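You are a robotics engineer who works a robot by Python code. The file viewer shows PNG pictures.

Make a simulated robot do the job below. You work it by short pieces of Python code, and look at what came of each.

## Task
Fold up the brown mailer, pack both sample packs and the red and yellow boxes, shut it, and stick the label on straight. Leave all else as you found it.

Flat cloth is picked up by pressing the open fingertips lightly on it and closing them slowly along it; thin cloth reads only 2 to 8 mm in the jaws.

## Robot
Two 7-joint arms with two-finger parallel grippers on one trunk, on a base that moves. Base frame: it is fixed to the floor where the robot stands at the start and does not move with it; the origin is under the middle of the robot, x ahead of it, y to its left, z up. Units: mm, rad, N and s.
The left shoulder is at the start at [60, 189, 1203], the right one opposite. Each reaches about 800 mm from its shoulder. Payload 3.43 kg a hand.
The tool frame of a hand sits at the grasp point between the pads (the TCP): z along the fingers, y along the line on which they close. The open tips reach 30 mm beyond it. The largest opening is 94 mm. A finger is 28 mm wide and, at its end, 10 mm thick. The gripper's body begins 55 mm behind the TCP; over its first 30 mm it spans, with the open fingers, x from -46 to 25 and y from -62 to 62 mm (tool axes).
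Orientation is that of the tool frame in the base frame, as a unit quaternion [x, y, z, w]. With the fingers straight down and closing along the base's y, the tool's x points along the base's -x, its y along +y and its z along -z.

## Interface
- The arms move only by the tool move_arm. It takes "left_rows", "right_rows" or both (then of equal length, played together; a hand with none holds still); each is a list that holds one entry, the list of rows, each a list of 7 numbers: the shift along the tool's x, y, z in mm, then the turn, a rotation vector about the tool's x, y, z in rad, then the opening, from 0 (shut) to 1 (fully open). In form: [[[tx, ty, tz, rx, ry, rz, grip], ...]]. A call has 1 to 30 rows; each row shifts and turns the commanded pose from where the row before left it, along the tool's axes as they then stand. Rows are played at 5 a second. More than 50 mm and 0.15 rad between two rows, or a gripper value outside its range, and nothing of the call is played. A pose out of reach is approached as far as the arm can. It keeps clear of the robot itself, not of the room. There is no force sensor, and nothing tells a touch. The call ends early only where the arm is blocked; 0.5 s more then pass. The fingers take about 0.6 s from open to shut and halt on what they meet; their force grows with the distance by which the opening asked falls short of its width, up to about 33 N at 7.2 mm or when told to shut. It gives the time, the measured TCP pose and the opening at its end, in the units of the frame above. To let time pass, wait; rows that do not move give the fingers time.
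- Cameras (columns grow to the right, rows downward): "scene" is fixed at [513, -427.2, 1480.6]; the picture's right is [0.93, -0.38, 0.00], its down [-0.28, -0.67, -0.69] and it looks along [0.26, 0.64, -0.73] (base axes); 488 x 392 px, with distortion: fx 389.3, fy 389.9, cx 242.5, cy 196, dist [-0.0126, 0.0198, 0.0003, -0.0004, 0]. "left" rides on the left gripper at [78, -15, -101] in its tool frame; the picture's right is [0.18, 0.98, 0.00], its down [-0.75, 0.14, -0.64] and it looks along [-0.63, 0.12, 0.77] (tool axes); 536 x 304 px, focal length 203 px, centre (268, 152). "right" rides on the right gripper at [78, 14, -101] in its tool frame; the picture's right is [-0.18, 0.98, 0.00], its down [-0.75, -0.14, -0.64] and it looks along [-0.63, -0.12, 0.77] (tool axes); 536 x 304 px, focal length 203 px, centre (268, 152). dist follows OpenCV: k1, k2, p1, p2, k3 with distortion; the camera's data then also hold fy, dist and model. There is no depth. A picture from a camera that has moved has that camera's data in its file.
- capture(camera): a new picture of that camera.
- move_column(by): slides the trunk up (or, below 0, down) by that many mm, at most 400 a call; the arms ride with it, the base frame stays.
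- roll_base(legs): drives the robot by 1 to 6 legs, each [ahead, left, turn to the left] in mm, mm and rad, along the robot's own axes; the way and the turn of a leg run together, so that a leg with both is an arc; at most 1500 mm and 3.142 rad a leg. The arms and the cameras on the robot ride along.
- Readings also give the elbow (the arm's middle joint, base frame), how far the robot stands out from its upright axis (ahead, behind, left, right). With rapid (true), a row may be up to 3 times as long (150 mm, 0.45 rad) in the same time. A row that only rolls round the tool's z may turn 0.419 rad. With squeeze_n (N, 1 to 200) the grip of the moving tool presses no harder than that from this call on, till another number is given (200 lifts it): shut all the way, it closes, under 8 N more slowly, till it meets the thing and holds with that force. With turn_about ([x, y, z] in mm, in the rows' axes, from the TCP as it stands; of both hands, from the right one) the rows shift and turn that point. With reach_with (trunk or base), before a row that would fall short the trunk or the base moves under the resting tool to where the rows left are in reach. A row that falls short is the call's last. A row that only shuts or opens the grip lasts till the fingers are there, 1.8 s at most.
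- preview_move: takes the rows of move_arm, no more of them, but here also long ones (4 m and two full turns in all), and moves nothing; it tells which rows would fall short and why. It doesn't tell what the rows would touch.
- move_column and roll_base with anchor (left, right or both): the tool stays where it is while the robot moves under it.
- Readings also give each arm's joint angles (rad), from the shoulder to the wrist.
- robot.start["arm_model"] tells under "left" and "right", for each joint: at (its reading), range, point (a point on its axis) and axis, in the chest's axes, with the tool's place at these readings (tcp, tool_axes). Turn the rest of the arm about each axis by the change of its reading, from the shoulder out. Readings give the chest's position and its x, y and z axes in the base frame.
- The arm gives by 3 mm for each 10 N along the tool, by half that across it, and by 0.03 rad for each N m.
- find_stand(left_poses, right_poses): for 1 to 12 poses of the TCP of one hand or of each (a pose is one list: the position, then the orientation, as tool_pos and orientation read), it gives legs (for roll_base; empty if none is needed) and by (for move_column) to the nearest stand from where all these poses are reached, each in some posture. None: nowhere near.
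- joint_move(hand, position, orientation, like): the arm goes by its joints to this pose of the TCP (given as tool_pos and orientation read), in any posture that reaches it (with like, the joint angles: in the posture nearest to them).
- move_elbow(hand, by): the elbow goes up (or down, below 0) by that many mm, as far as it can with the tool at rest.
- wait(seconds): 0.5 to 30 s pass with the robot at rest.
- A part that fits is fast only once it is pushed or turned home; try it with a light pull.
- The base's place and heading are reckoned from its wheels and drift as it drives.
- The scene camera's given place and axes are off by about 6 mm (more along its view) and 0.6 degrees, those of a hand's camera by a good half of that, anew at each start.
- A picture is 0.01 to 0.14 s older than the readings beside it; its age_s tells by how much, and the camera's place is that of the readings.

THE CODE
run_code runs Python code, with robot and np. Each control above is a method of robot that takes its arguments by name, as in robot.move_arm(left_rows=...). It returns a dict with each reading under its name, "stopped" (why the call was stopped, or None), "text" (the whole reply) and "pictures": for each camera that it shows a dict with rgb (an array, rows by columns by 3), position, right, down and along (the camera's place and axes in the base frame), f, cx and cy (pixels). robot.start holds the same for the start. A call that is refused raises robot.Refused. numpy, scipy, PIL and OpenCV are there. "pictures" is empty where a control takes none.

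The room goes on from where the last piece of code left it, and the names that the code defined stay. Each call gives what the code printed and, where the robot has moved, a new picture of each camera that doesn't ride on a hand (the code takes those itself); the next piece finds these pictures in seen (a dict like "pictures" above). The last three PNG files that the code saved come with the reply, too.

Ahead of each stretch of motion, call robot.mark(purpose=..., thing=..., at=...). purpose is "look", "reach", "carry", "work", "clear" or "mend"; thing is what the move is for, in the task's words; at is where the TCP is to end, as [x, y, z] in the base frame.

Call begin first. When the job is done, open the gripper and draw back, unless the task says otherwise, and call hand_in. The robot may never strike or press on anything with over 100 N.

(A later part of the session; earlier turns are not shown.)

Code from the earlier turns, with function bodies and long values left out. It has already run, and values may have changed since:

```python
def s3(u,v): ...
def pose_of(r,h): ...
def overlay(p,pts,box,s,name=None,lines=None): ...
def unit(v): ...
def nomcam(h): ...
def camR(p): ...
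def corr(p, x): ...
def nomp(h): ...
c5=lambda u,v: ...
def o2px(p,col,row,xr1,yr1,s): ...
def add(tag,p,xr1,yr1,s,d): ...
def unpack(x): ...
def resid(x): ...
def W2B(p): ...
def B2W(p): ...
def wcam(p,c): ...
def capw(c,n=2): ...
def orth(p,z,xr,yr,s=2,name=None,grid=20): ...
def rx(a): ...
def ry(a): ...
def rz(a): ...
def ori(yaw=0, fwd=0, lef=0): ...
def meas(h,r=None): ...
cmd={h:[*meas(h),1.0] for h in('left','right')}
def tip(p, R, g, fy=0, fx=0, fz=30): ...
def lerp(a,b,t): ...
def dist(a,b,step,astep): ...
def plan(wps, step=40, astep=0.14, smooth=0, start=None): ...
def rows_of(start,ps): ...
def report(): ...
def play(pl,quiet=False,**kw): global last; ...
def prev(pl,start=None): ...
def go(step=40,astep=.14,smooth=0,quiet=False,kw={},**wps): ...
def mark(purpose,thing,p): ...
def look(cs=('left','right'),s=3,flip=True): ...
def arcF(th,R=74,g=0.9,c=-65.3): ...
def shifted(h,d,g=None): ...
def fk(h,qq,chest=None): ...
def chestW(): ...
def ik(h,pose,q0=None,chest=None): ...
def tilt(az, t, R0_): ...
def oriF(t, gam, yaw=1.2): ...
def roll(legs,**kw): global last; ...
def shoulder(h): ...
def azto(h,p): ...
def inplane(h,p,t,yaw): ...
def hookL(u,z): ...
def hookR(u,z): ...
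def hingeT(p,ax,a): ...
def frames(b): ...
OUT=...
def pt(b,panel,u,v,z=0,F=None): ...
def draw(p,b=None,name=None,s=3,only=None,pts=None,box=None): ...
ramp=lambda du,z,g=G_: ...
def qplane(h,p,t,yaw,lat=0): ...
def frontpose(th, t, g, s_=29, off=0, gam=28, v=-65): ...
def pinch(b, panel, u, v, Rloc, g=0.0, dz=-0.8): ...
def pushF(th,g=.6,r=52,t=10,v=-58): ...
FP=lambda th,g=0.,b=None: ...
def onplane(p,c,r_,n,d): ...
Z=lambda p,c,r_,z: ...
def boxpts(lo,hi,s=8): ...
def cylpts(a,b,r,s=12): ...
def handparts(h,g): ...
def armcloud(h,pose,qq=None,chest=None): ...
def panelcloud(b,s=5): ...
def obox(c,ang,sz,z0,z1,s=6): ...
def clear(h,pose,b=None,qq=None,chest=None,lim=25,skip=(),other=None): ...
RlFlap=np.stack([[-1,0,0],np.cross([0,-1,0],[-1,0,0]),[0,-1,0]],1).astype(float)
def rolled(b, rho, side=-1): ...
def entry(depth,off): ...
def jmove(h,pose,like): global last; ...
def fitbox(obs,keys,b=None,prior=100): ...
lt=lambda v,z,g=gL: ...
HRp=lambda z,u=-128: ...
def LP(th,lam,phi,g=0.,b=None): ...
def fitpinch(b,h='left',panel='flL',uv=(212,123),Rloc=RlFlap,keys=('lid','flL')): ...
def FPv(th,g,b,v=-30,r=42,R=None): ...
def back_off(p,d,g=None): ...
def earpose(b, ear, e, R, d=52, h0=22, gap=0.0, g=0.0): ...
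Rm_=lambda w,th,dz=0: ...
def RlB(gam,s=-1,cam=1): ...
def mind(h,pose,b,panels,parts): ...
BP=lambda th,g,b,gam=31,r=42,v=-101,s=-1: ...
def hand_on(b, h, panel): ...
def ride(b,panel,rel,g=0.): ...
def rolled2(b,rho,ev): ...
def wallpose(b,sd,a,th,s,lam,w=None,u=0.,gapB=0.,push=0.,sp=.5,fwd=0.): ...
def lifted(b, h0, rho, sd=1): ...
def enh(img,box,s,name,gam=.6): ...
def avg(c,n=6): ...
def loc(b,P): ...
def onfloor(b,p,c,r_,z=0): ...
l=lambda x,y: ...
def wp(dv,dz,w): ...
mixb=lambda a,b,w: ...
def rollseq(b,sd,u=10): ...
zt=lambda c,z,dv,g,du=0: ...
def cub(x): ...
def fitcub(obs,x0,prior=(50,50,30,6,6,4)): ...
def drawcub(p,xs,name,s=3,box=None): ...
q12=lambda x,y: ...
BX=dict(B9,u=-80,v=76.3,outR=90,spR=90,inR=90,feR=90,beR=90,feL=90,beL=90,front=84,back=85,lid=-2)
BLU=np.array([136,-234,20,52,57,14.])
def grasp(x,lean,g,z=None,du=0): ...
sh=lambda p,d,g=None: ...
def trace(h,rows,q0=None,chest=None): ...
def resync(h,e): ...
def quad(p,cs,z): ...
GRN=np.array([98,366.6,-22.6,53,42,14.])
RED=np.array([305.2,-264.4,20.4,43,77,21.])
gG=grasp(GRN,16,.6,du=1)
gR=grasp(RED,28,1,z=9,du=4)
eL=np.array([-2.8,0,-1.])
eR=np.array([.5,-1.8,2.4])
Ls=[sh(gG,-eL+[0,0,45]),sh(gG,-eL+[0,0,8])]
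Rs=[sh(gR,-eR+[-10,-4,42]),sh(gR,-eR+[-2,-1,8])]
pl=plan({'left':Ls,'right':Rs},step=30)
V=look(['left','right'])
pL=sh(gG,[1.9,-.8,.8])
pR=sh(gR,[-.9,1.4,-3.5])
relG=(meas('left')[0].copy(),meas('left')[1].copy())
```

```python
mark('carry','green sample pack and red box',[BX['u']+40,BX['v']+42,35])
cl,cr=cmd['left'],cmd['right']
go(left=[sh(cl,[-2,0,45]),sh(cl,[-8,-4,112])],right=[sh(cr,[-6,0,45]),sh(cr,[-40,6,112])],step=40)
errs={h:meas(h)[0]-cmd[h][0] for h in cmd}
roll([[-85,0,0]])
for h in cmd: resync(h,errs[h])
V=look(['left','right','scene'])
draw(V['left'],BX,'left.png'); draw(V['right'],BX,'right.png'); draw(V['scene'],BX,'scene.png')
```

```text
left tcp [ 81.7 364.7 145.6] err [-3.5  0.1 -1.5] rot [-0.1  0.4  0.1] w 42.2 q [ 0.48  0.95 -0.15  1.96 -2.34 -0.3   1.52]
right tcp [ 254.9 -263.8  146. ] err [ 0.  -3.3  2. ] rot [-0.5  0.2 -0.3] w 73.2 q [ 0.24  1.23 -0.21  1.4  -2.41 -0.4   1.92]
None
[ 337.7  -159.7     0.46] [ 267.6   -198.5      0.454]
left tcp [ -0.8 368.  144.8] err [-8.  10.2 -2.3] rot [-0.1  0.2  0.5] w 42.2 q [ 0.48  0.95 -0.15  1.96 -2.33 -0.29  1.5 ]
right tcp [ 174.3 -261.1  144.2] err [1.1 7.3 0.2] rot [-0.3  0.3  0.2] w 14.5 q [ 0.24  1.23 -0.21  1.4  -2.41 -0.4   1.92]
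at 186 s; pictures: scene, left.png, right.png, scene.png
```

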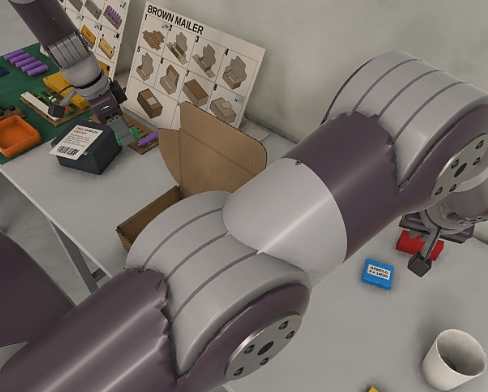

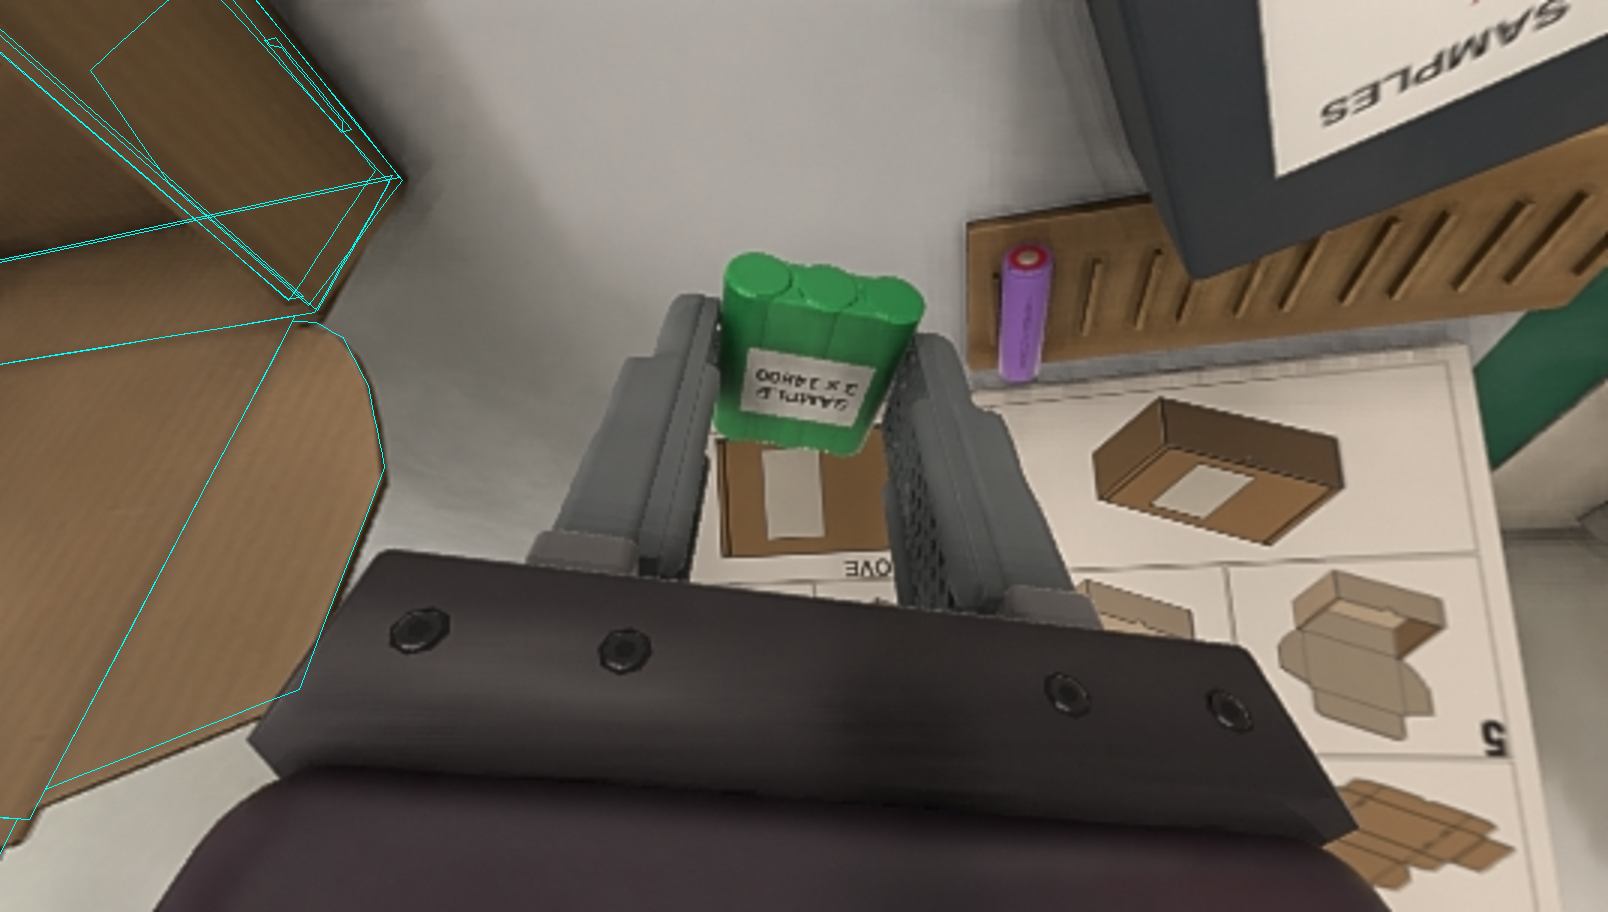

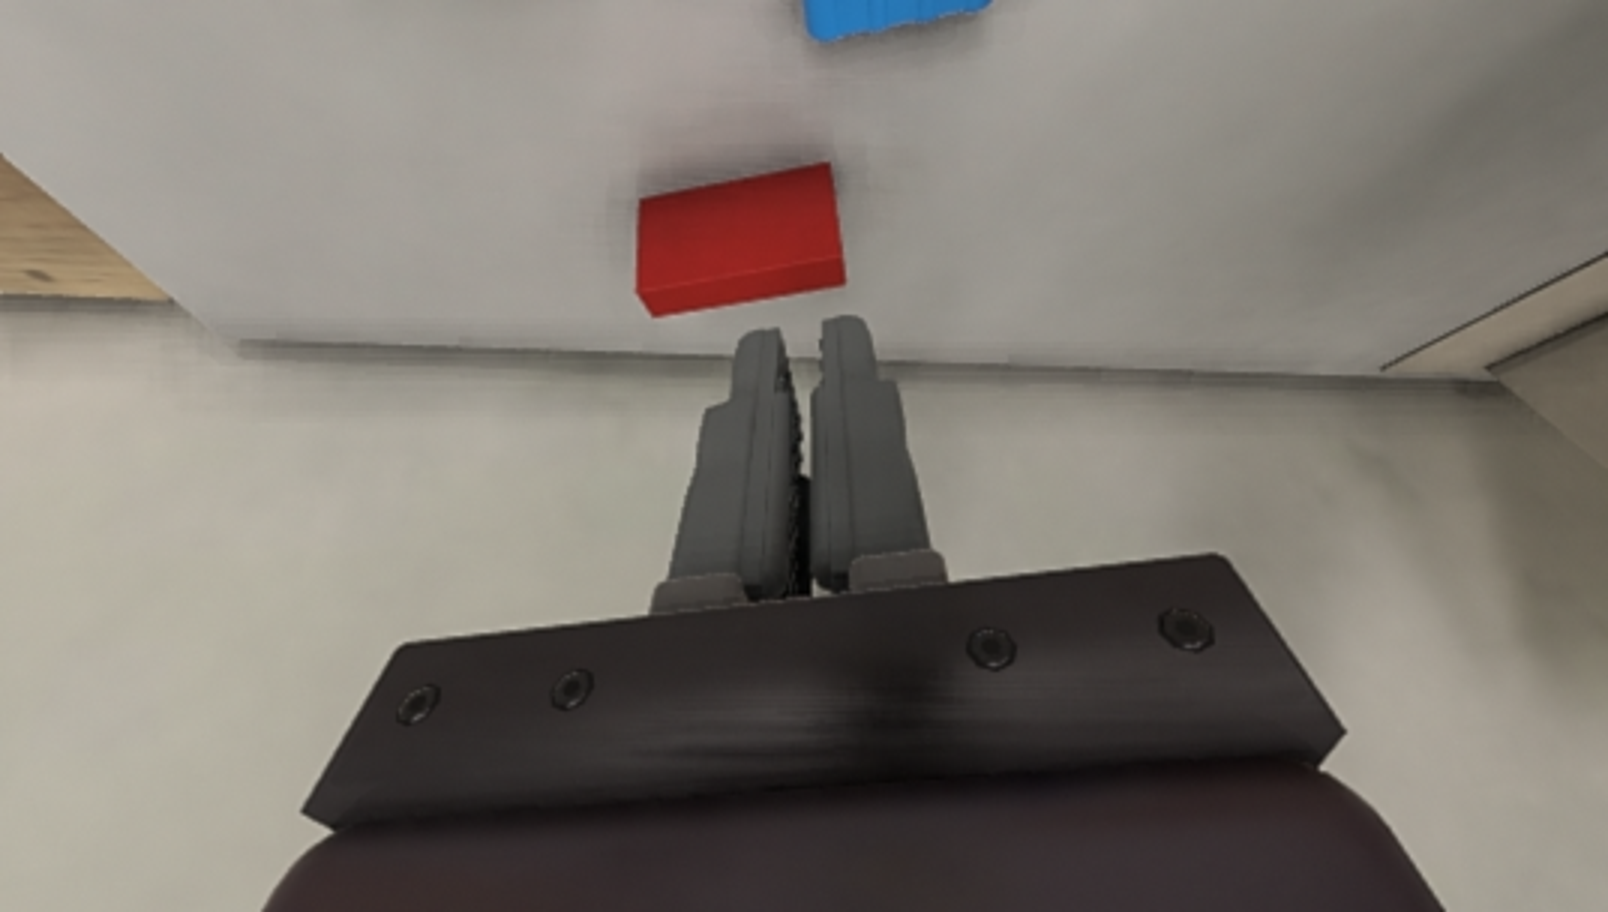

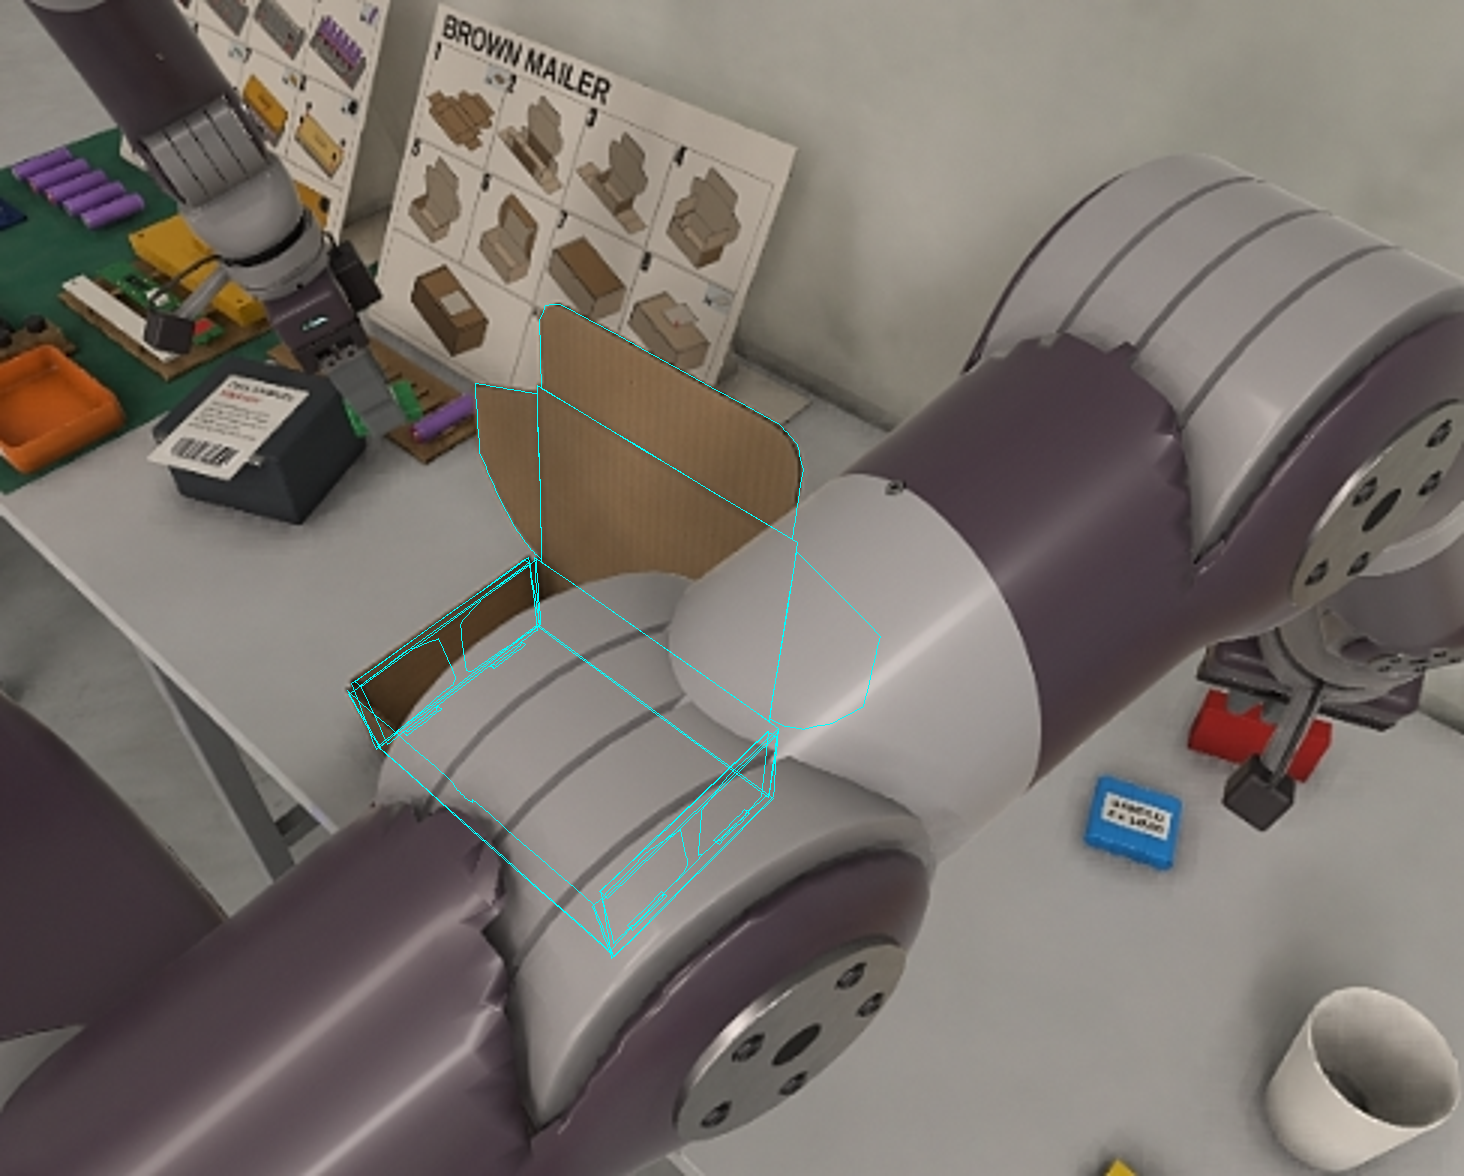

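```python
R_=V['right']
RED=fitcub([(R_,(-1,-1,0),s3(640,199)),(R_,(-1,1,0),s3(829,162)),(R_,(-1,-1,1),s3(637,291)),(R_,(-1,1,1),s3(842,256)),(R_,(1,-1,1),s3(654,317)),(R_,(1,1,1),s3(846,286))],[265,-270,20,21,78,43],prior=(80,80,30,2,3,3))
drawcub(V['scene'],[RED,BLU],'a.png',8,(345,200,465,305))
for lean in(26,30,33,36):
    p=grasp(RED,lean,1,z=16,du=5); qq,er=ik('right',p); print(lean,qq.round(2),round(er,1),clear('right',p,BX,qq,lim=30,skip=['red']))
for lean in (30,33,36):
    prev(plan({'right':[sh(grasp(RED,lean,1,z=16,du=5),[-15,-5,45]),grasp(RED,lean,1,z=16,du=5)]},step=30))
```

```text
[ 246.3 -263.8   20.    19.    79.    46. ] res [-0.   0.   0.2  0.4 -0.2 -0.6 -0.3 -0.6  0.4  0.5  0.   0.3]
26 [ 0.21  1.87 -0.22  0.34 -2.8  -0.75  2.38] 8.7 finger-table 11
30 [ 0.23  1.88 -0.22  0.35 -2.71 -0.72  2.3 ] 1.4 finger-table 11
33 [ 0.24  1.8  -0.24  0.6  -2.54 -0.57  2.11] 0.0 finger-table 10
36 [ 0.25  1.76 -0.24  0.72 -2.35 -0.49  1.91] 0.0 finger-table 9
5 rows: every row is in reach
5 rows: every row is in reach
5 rows: every row is in reach
at 186 s; pictures: scene, a.png
```

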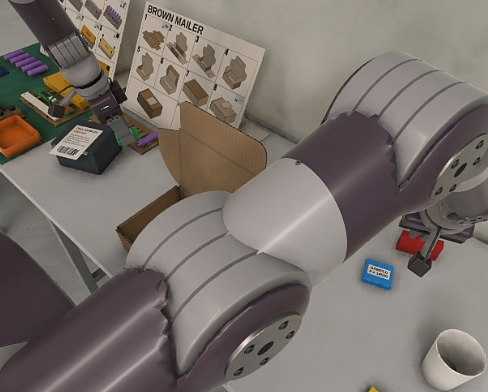

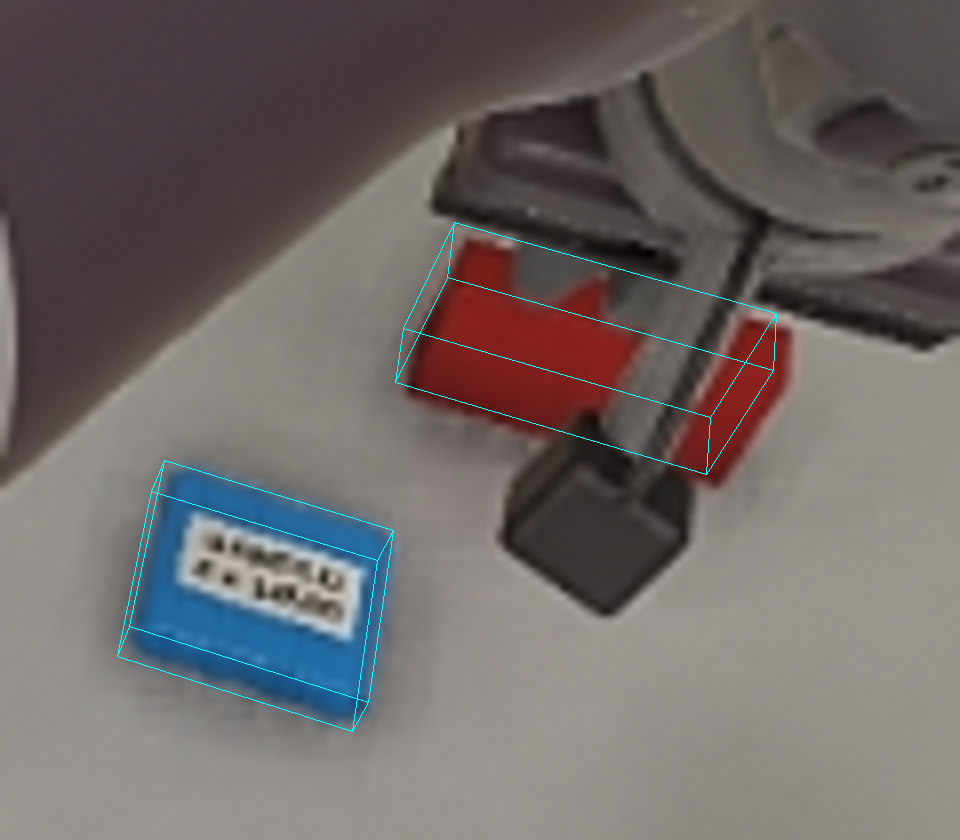

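```python
BX=dict(BX,u=-78.5,v=77.3)
def place(h,rel,x0,u,v,yaw,b):
    # pose that puts the held thing (grasped at pose rel while it stood at x0) at box place (u,v)
    Rz=rz(b['yaw']+yaw-x0[2]); c=pt(b,'bot',u,v); return [c+Rz@(rel[0]-[x0[0],x0[1],-1.6]),Rz@rel[1],0]
pG=place('left',relG,GRN,41,42,0,BX); print(pG[0],clear('left',pG,BX,lim=20))
gR=grasp(RED,31,1,z=19,du=3); eR=np.array([1.3,-1.8,2.6])
cl,cr=cmd['left'],cmd['right']
Ls=[[np.array([-42,318,147.]),lerp(cl,pG,.35)[1],0],[np.array([-48,220,147.]),lerp(cl,pG,.75)[1],0],sh(pG,[-2,4,104])]
Rs=[[lerp(cr,sh(gR,[-22,-8,50]),.5)[0],lerp(cr,gR,.5)[1],.7],sh(gR,-eR+[-22,-8,50]),sh(gR,-eR+[-12,-4,32])]
pl=plan({'left':Ls,'right':Rs},step=40,astep=.13,smooth=1); r=prev(pl); trace('left',pl['left'])
print([clear('left',p,BX,lim=22) for p in pl['left']])
mark('mend','red box, which slipped',gR[0])
play(pl,squeeze_n=200)
V=look(['left','right'])
draw(V['left'],BX,'left.png',only=['bot','back','spL','spR','front']); drawcub(V['right'],[RED],'right.png')
```

```text
[-45.061 118.193  35.3  ] finger-table 4, finger-bot 4, body-outL 17, body-spL 12, body-inL 12
7 rows: every row is in reach
   l [-19. 344. 147.] [ 0.44  0.87 -0.07  2.04 -2.05 -0.22  1.32] 0.0
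   l [-36. 314. 147.] [ 0.37  0.65  0.28  1.97 -1.71 -0.16  1.11] 0.0
   l [-45. 277. 147.] [ 0.26  0.46  0.56  1.88 -1.51 -0.12  1.07] 0.0
   l [-47. 238. 147.] [ 0.13  0.35  0.73  1.82 -1.38 -0.07  1.13] 0.0
   l [-48. 199. 145.] [-0.    0.29  0.83  1.76 -1.28 -0.03  1.21] 0.0
   l [-47. 161. 142.] [-0.13  0.27  0.87  1.71 -1.2   0.02  1.3 ] 0.0
   l [-47. 122. 139.] [-0.26  0.3   0.87  1.67 -1.12  0.07  1.38] 0.0
['', '', '', '', '', '', '']
left tcp [-52.3 121.5 137.7] err [-5.3 -0.7 -1.6] rot [ 0.1 -0.3 -0.1] w 42.1 q [-0.26  0.15  1.11  1.52 -0.62  0.12  0.88]
right tcp [ 218.1 -274.8   78.4] err [-3.3 -4.6  4.3] rot [-0.1  0.  -0. ] w 93.9 q [ 0.25  1.57 -0.23  0.94 -2.47 -0.49  2.  ]
at 188 s; pictures: scene, left.png, right.png
```

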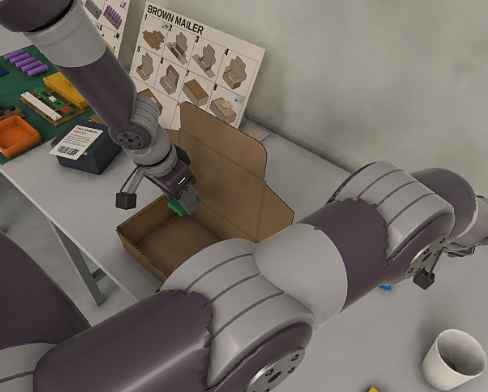

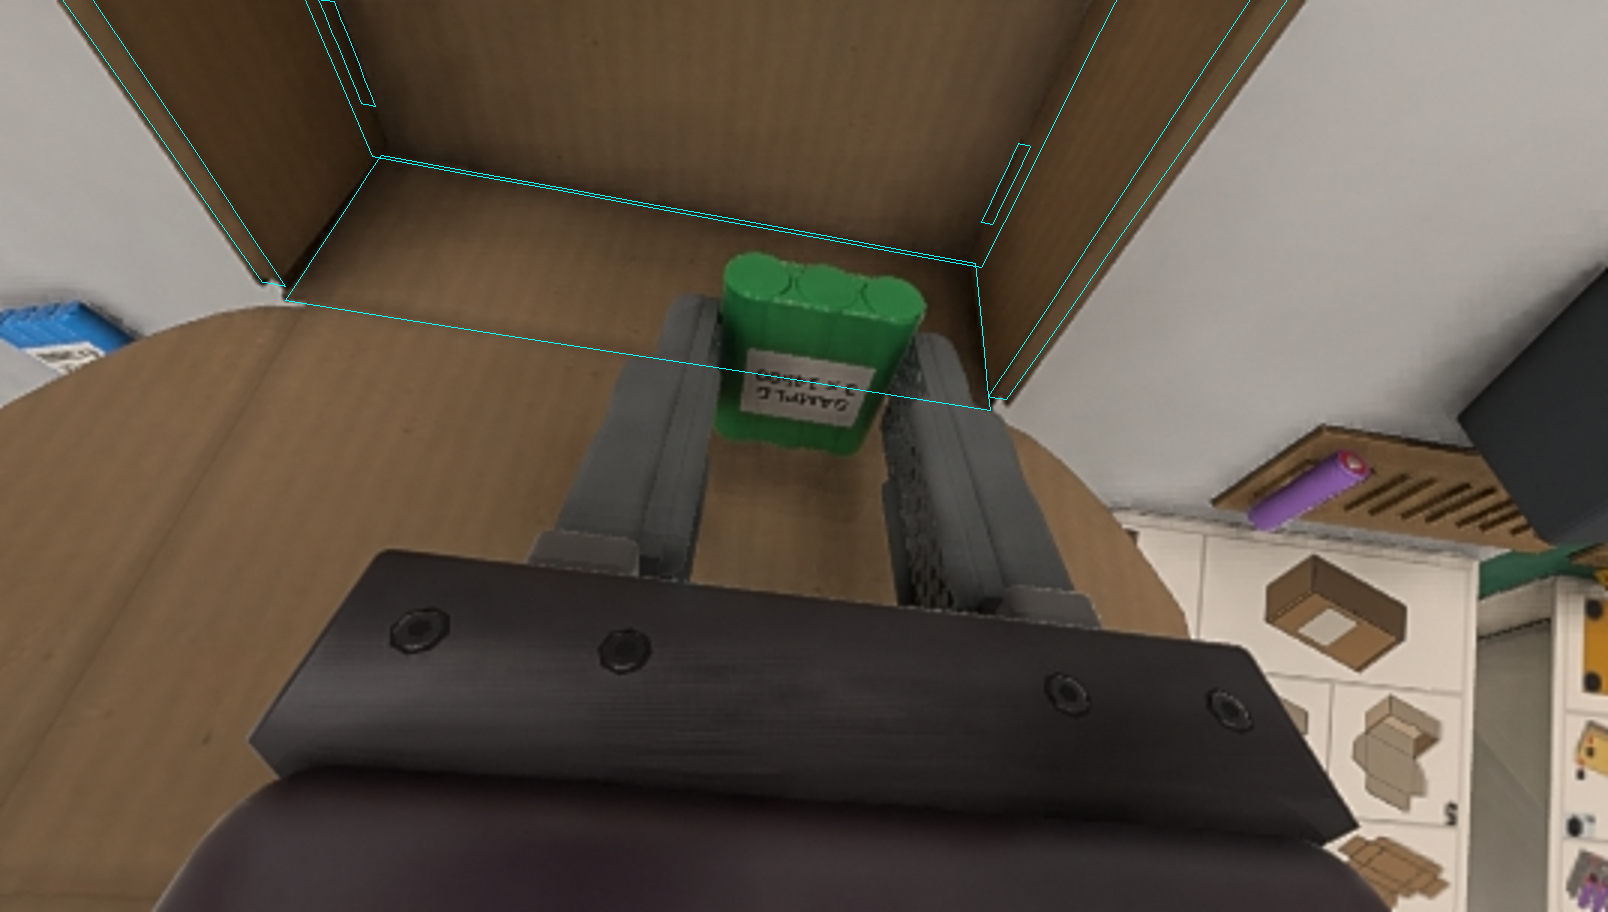

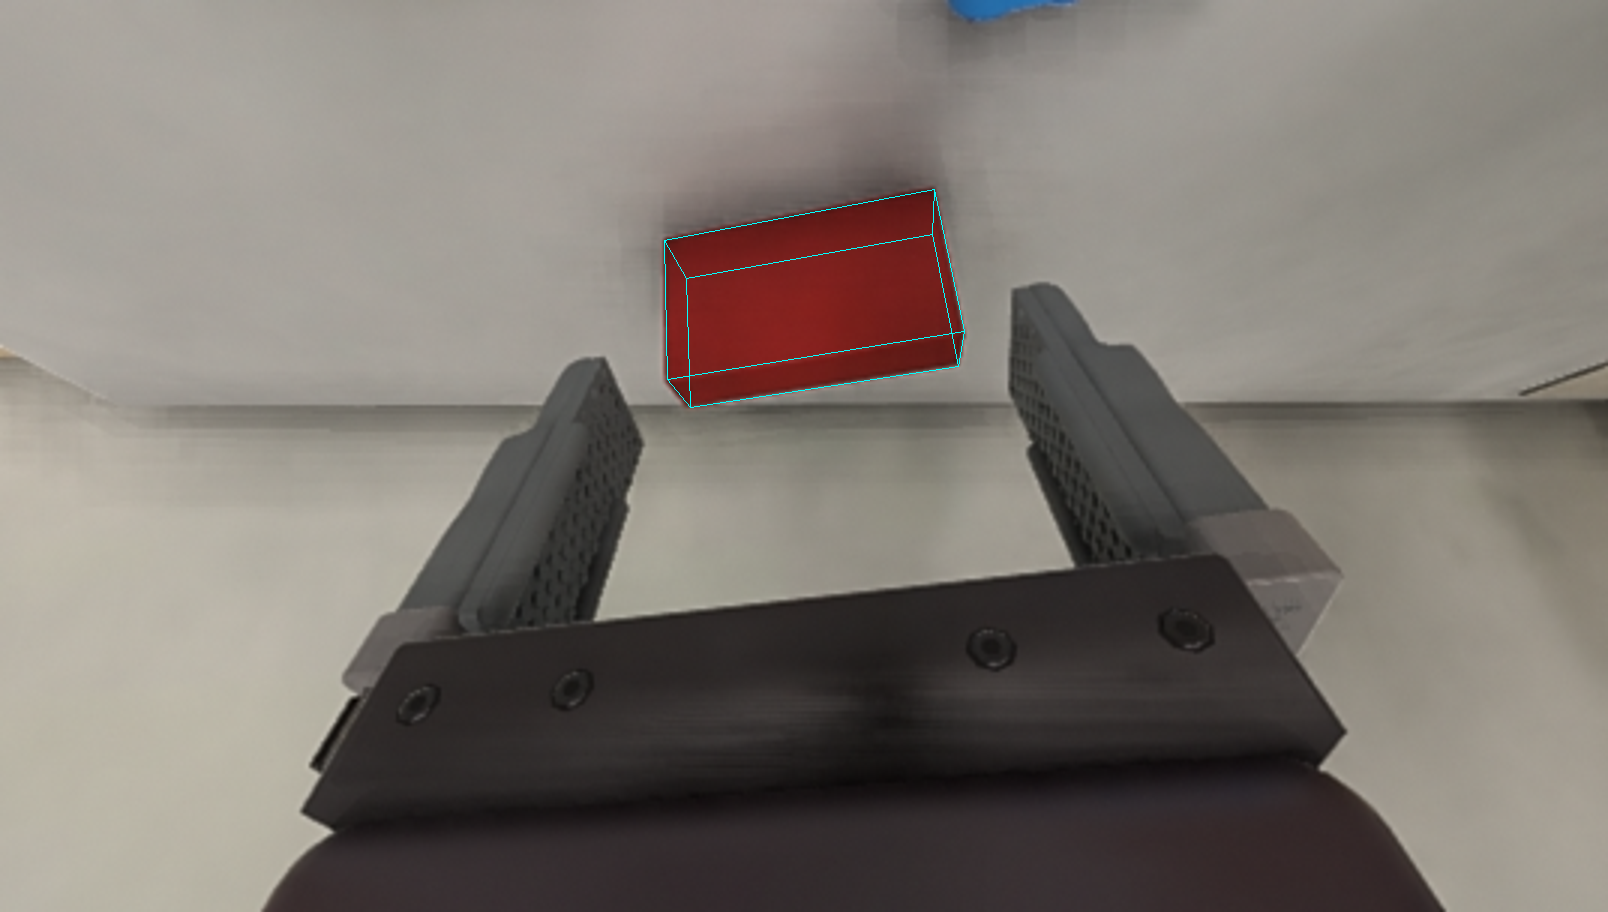

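```python
eL=np.array([-4.5,-1.5,-1.2]); eR=np.array([-2.8,-4.3,4.])
Ls=[sh(pG,-eL+[-2,1,55]),sh(pG,-eL+[0,0,12]),sh(pG,-eL+[0,0,.3])]; Rs=[sh(gR,-eR+[-7,-2.5,18]),sh(gR,-eR+[-2,-.7,5]),sh(gR,-eR)]
pl=plan({'left':Ls,'right':Rs},step=26); r=prev(pl)
mark('carry','green sample pack',pG[0])
play(pl)
print((meas('left')[0]-pG[0]).round(1),(meas('right')[0]-gR[0]).round(1))
```

```text
4 rows: every row is in reach
left tcp [-43.5 119.3  36.4] err [-3.  -0.4 -0.4] rot [ 0.1 -0.3 -0.1] w 42.1 q [-0.26  0.35  1.49  0.96 -0.76  0.1   1.02]
right tcp [ 236.7 -267.7   43.4] err [-0.7 -3.9  2.7] rot [-0.1  0.  -0. ] w 93.9 q [ 0.23  1.86 -0.26  0.45 -2.67 -0.67  2.25]
[1.5 1.1 1.1] [ 2.1  0.4 -1.3]
at 189 s; pictures: scene
```

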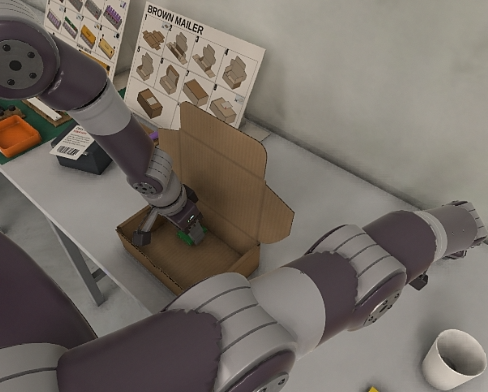

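```python
cl,cr=cmd['left'],cmd['right']
play({'left':[sh(cl,[-.5,0,-1.2],0),sh(cl,[-.5,0,-1.2],.58),sh(cl,[-.5,0,-1.2],.58)],'right':[sh(cr,[0,0,0],.8),sh(cr,[0,0,0],0),sh(cr,[0,0,0],0)]})
relRd=(meas('right')[0].copy(),meas('right')[1].copy())
V=look(['left','right'])
```

```text
left tcp [-45.5 119.3  33.7] err [-4.5 -0.4 -1.9] rot [ 0.3 -0.1 -0.1] w 54.8 q [-0.26  0.35  1.49  0.96 -0.76  0.1   1.02]
right tcp [ 236.  -266.7   45.2] err [-1.4 -2.9  4.5] rot [-0.2 -0.1  0.1] w 79.3 q [ 0.23  1.83 -0.26  0.53 -2.64 -0.63  2.21]
at 190 s; pictures: scene, left.png, right.png
```

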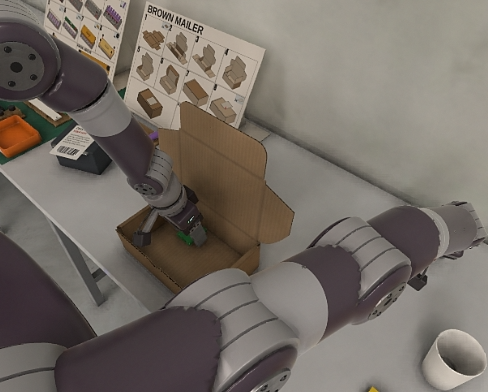

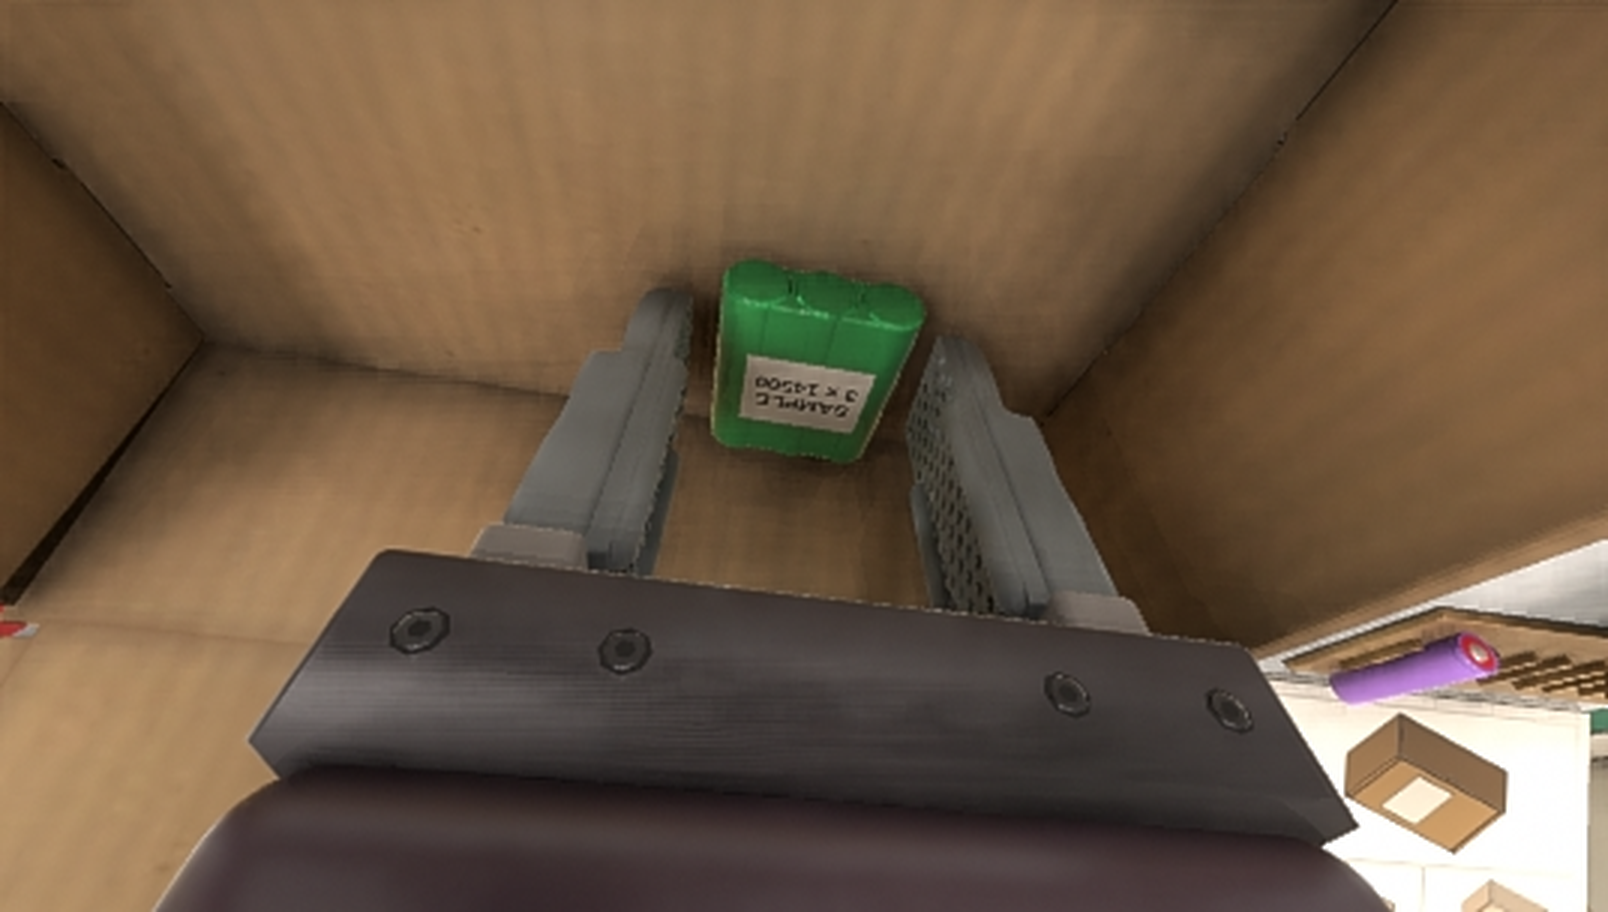

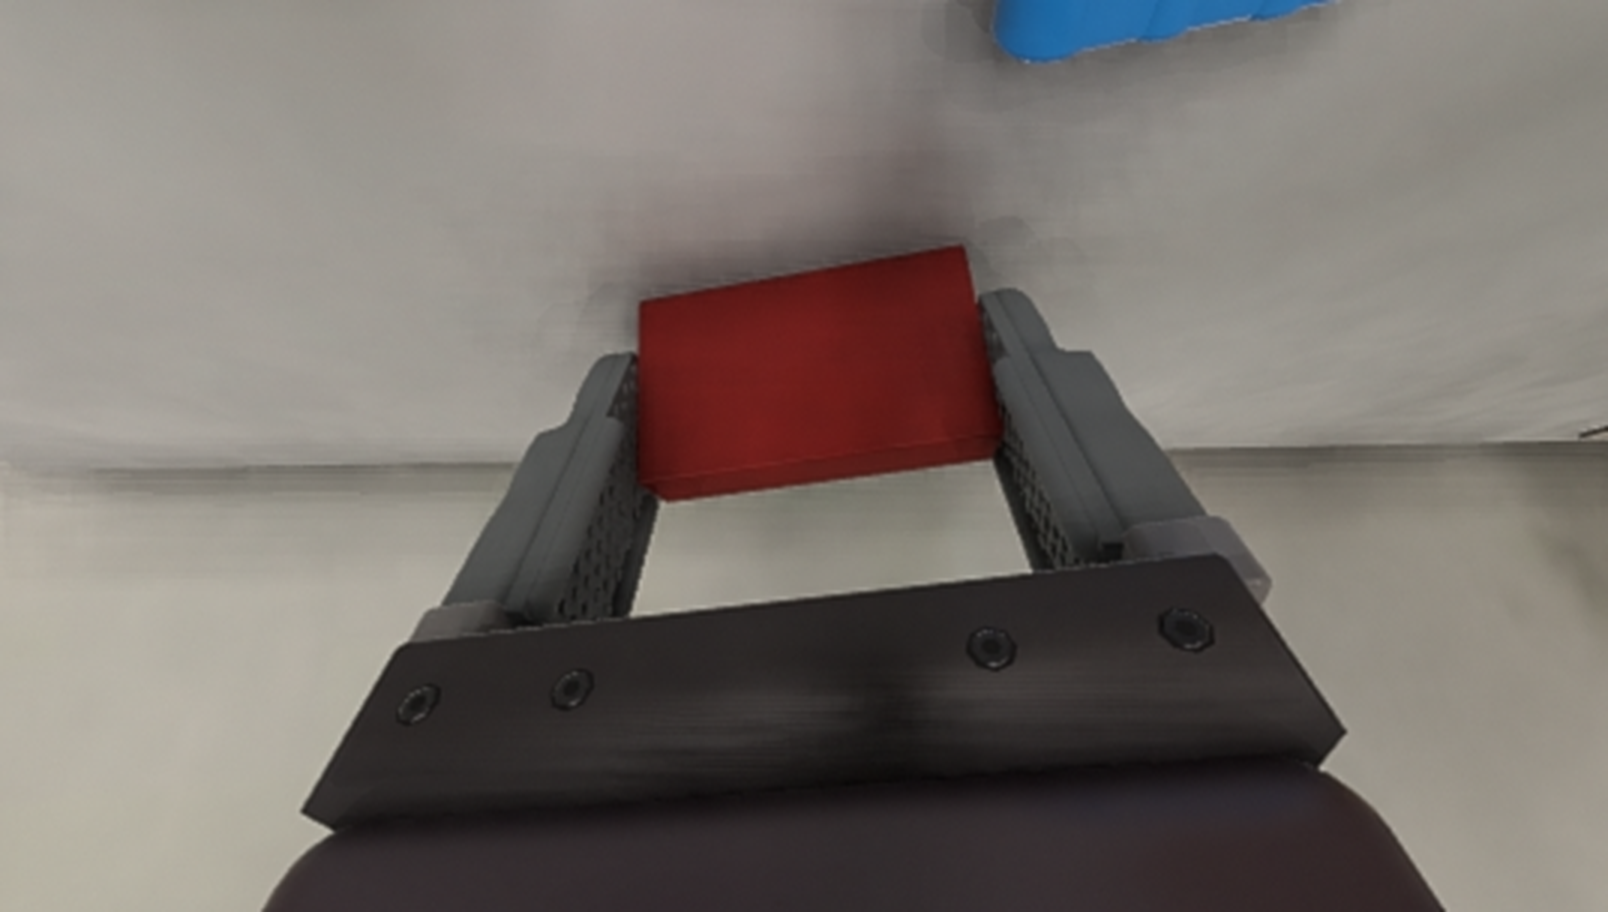

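```python
print(BX); print(RlFlap); print(OUT)
report()
P=look(['scene','left','right'])
```

```text
{'u': -78.5, 'v': 77.3, 'z': 0, 'yaw': 0, 'roll': 0, 'pitch': 0, 'front': 84, 'back': 85, 'lid': -2, 'tuck': 0, 'feL': 90, 'feR': 90, 'beL': 90, 'beR': 90, 'flL': 0, 'flR': 0.4337217525586999, 'outL': 90, 'outR': 90, 'spL': 90, 'spR': 90, 'inL': 90, 'inR': 90}
[[-1.  0.  0.]
 [ 0.  0. -1.]
 [ 0. -1.  0.]]
{'bot': [[(-75.8, -118), (75.8, -118), (75.8, 118), (-75.8, 118)], [(25, 109.5), (56, 109.5), (56, 114), (25, 114)], [(25, -109.5), (56, -109.5), (56, -114), (25, -114)], [(-25, 109.5), (-56, 109.5), (-56, 114), (-25, 114)], [(-25, -109.5), (-56, -109.5), (-56, -114), (-25, -114)]], 'front': [[(-75.8, -115), (-149, -115), (-149, -10.5), (-142, -7.5), (-138.8, 0), (-142, 7.5), (-149, 10.5), (-149, 115), (-75.8, 115)]], 'back': [[(75.8, -115), (148.5, -115), (148.5, 115), (75.8, 115)]], 'lid': [[(148.5, -107), (297, -107), (297, 107), (148.5, 107)]], 'tuck': [[(297, -103), (345, -103), (358, -97), (364, -84), (364, 84), (358, 97), (345, 103), (297, 103)]], 'feL': [[(-79, 115), (-79, 183), (-83, 187), (-131, 187), (-143, 163), (-146.5, 115)]], 'beL': [[(79, 115), (79, 183), (83, 187), (131, 187), (143, 163), (146.5, 115)]], 'flL': [[(151, 107), (153, 118), (162, 133), (183, 152), (212, 170), (269, 170), (291, 107)]], 'outL': [[(-77.5, 118), (-77.5, 191.5), (77.5, 191.5), (77.5, 118)]], 'spL': [[(-74.5, 191.5), (-74.5, 198), (74.5, 198), (74.5, 191.5)]], 'inL': [[(-74.5, 198), (-70.6, 268.5), (-55, 268.5), (-53, 271.5), (-28, 271.5), (-26, 268.5), (26, 268.5), (28, 271.5), (53, 271.5), (55, 268.5), (70.6, 268.5), (74.5, 198)]], 'feR': [[(-79, -115), (-79, -183), (-83, -187), (-131, -187), (-143, -163), (-146.5, -115)]], 'beR': [[(79, -115), (79, -183), (83, -187), (131, -187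), (143, -163), (146.5, -115)]], 'flR': [[(151, -107), (153, -118), (162, -133), (183, -152), (212, -170), (269, -170), (291, -107)]], 'outR': [[(-77.5, -118), (-77.5, -191.5), (77.5, -191.5), (77.5, -118)]], 'spR': [[(-74.5, -191.5), (-74.5, -198), (74.5, -198), (74.5, -191.5)]], 'inR': [[(-74.5, -198), (-70.6, -268.5), (-55, -268.5), (-53, -271.5), (-28, -271.5), (-26, -268.5), (26, -268.5), (28, -271.5), (53, -271.5), (55, -268.5), (70.6, -268.5), (74.5, -198)]]}
left tcp [-45.5 119.3  33.7] err [-4.5 -0.4 -1.9] rot [ 0.3 -0.1 -0.1] w 54.8 q [-0.26  0.35  1.49  0.96 -0.76  0.1   1.02]
right tcp [ 236.  -266.7   45.2] err [-1.4 -2.9  4.5] rot [-0.2 -0.1  0.1] w 79.3 q [ 0.23  1.83 -0.26  0.53 -2.64 -0.63  2.21]
at 190 s; pictures: scene.png, left.png, right.png
```

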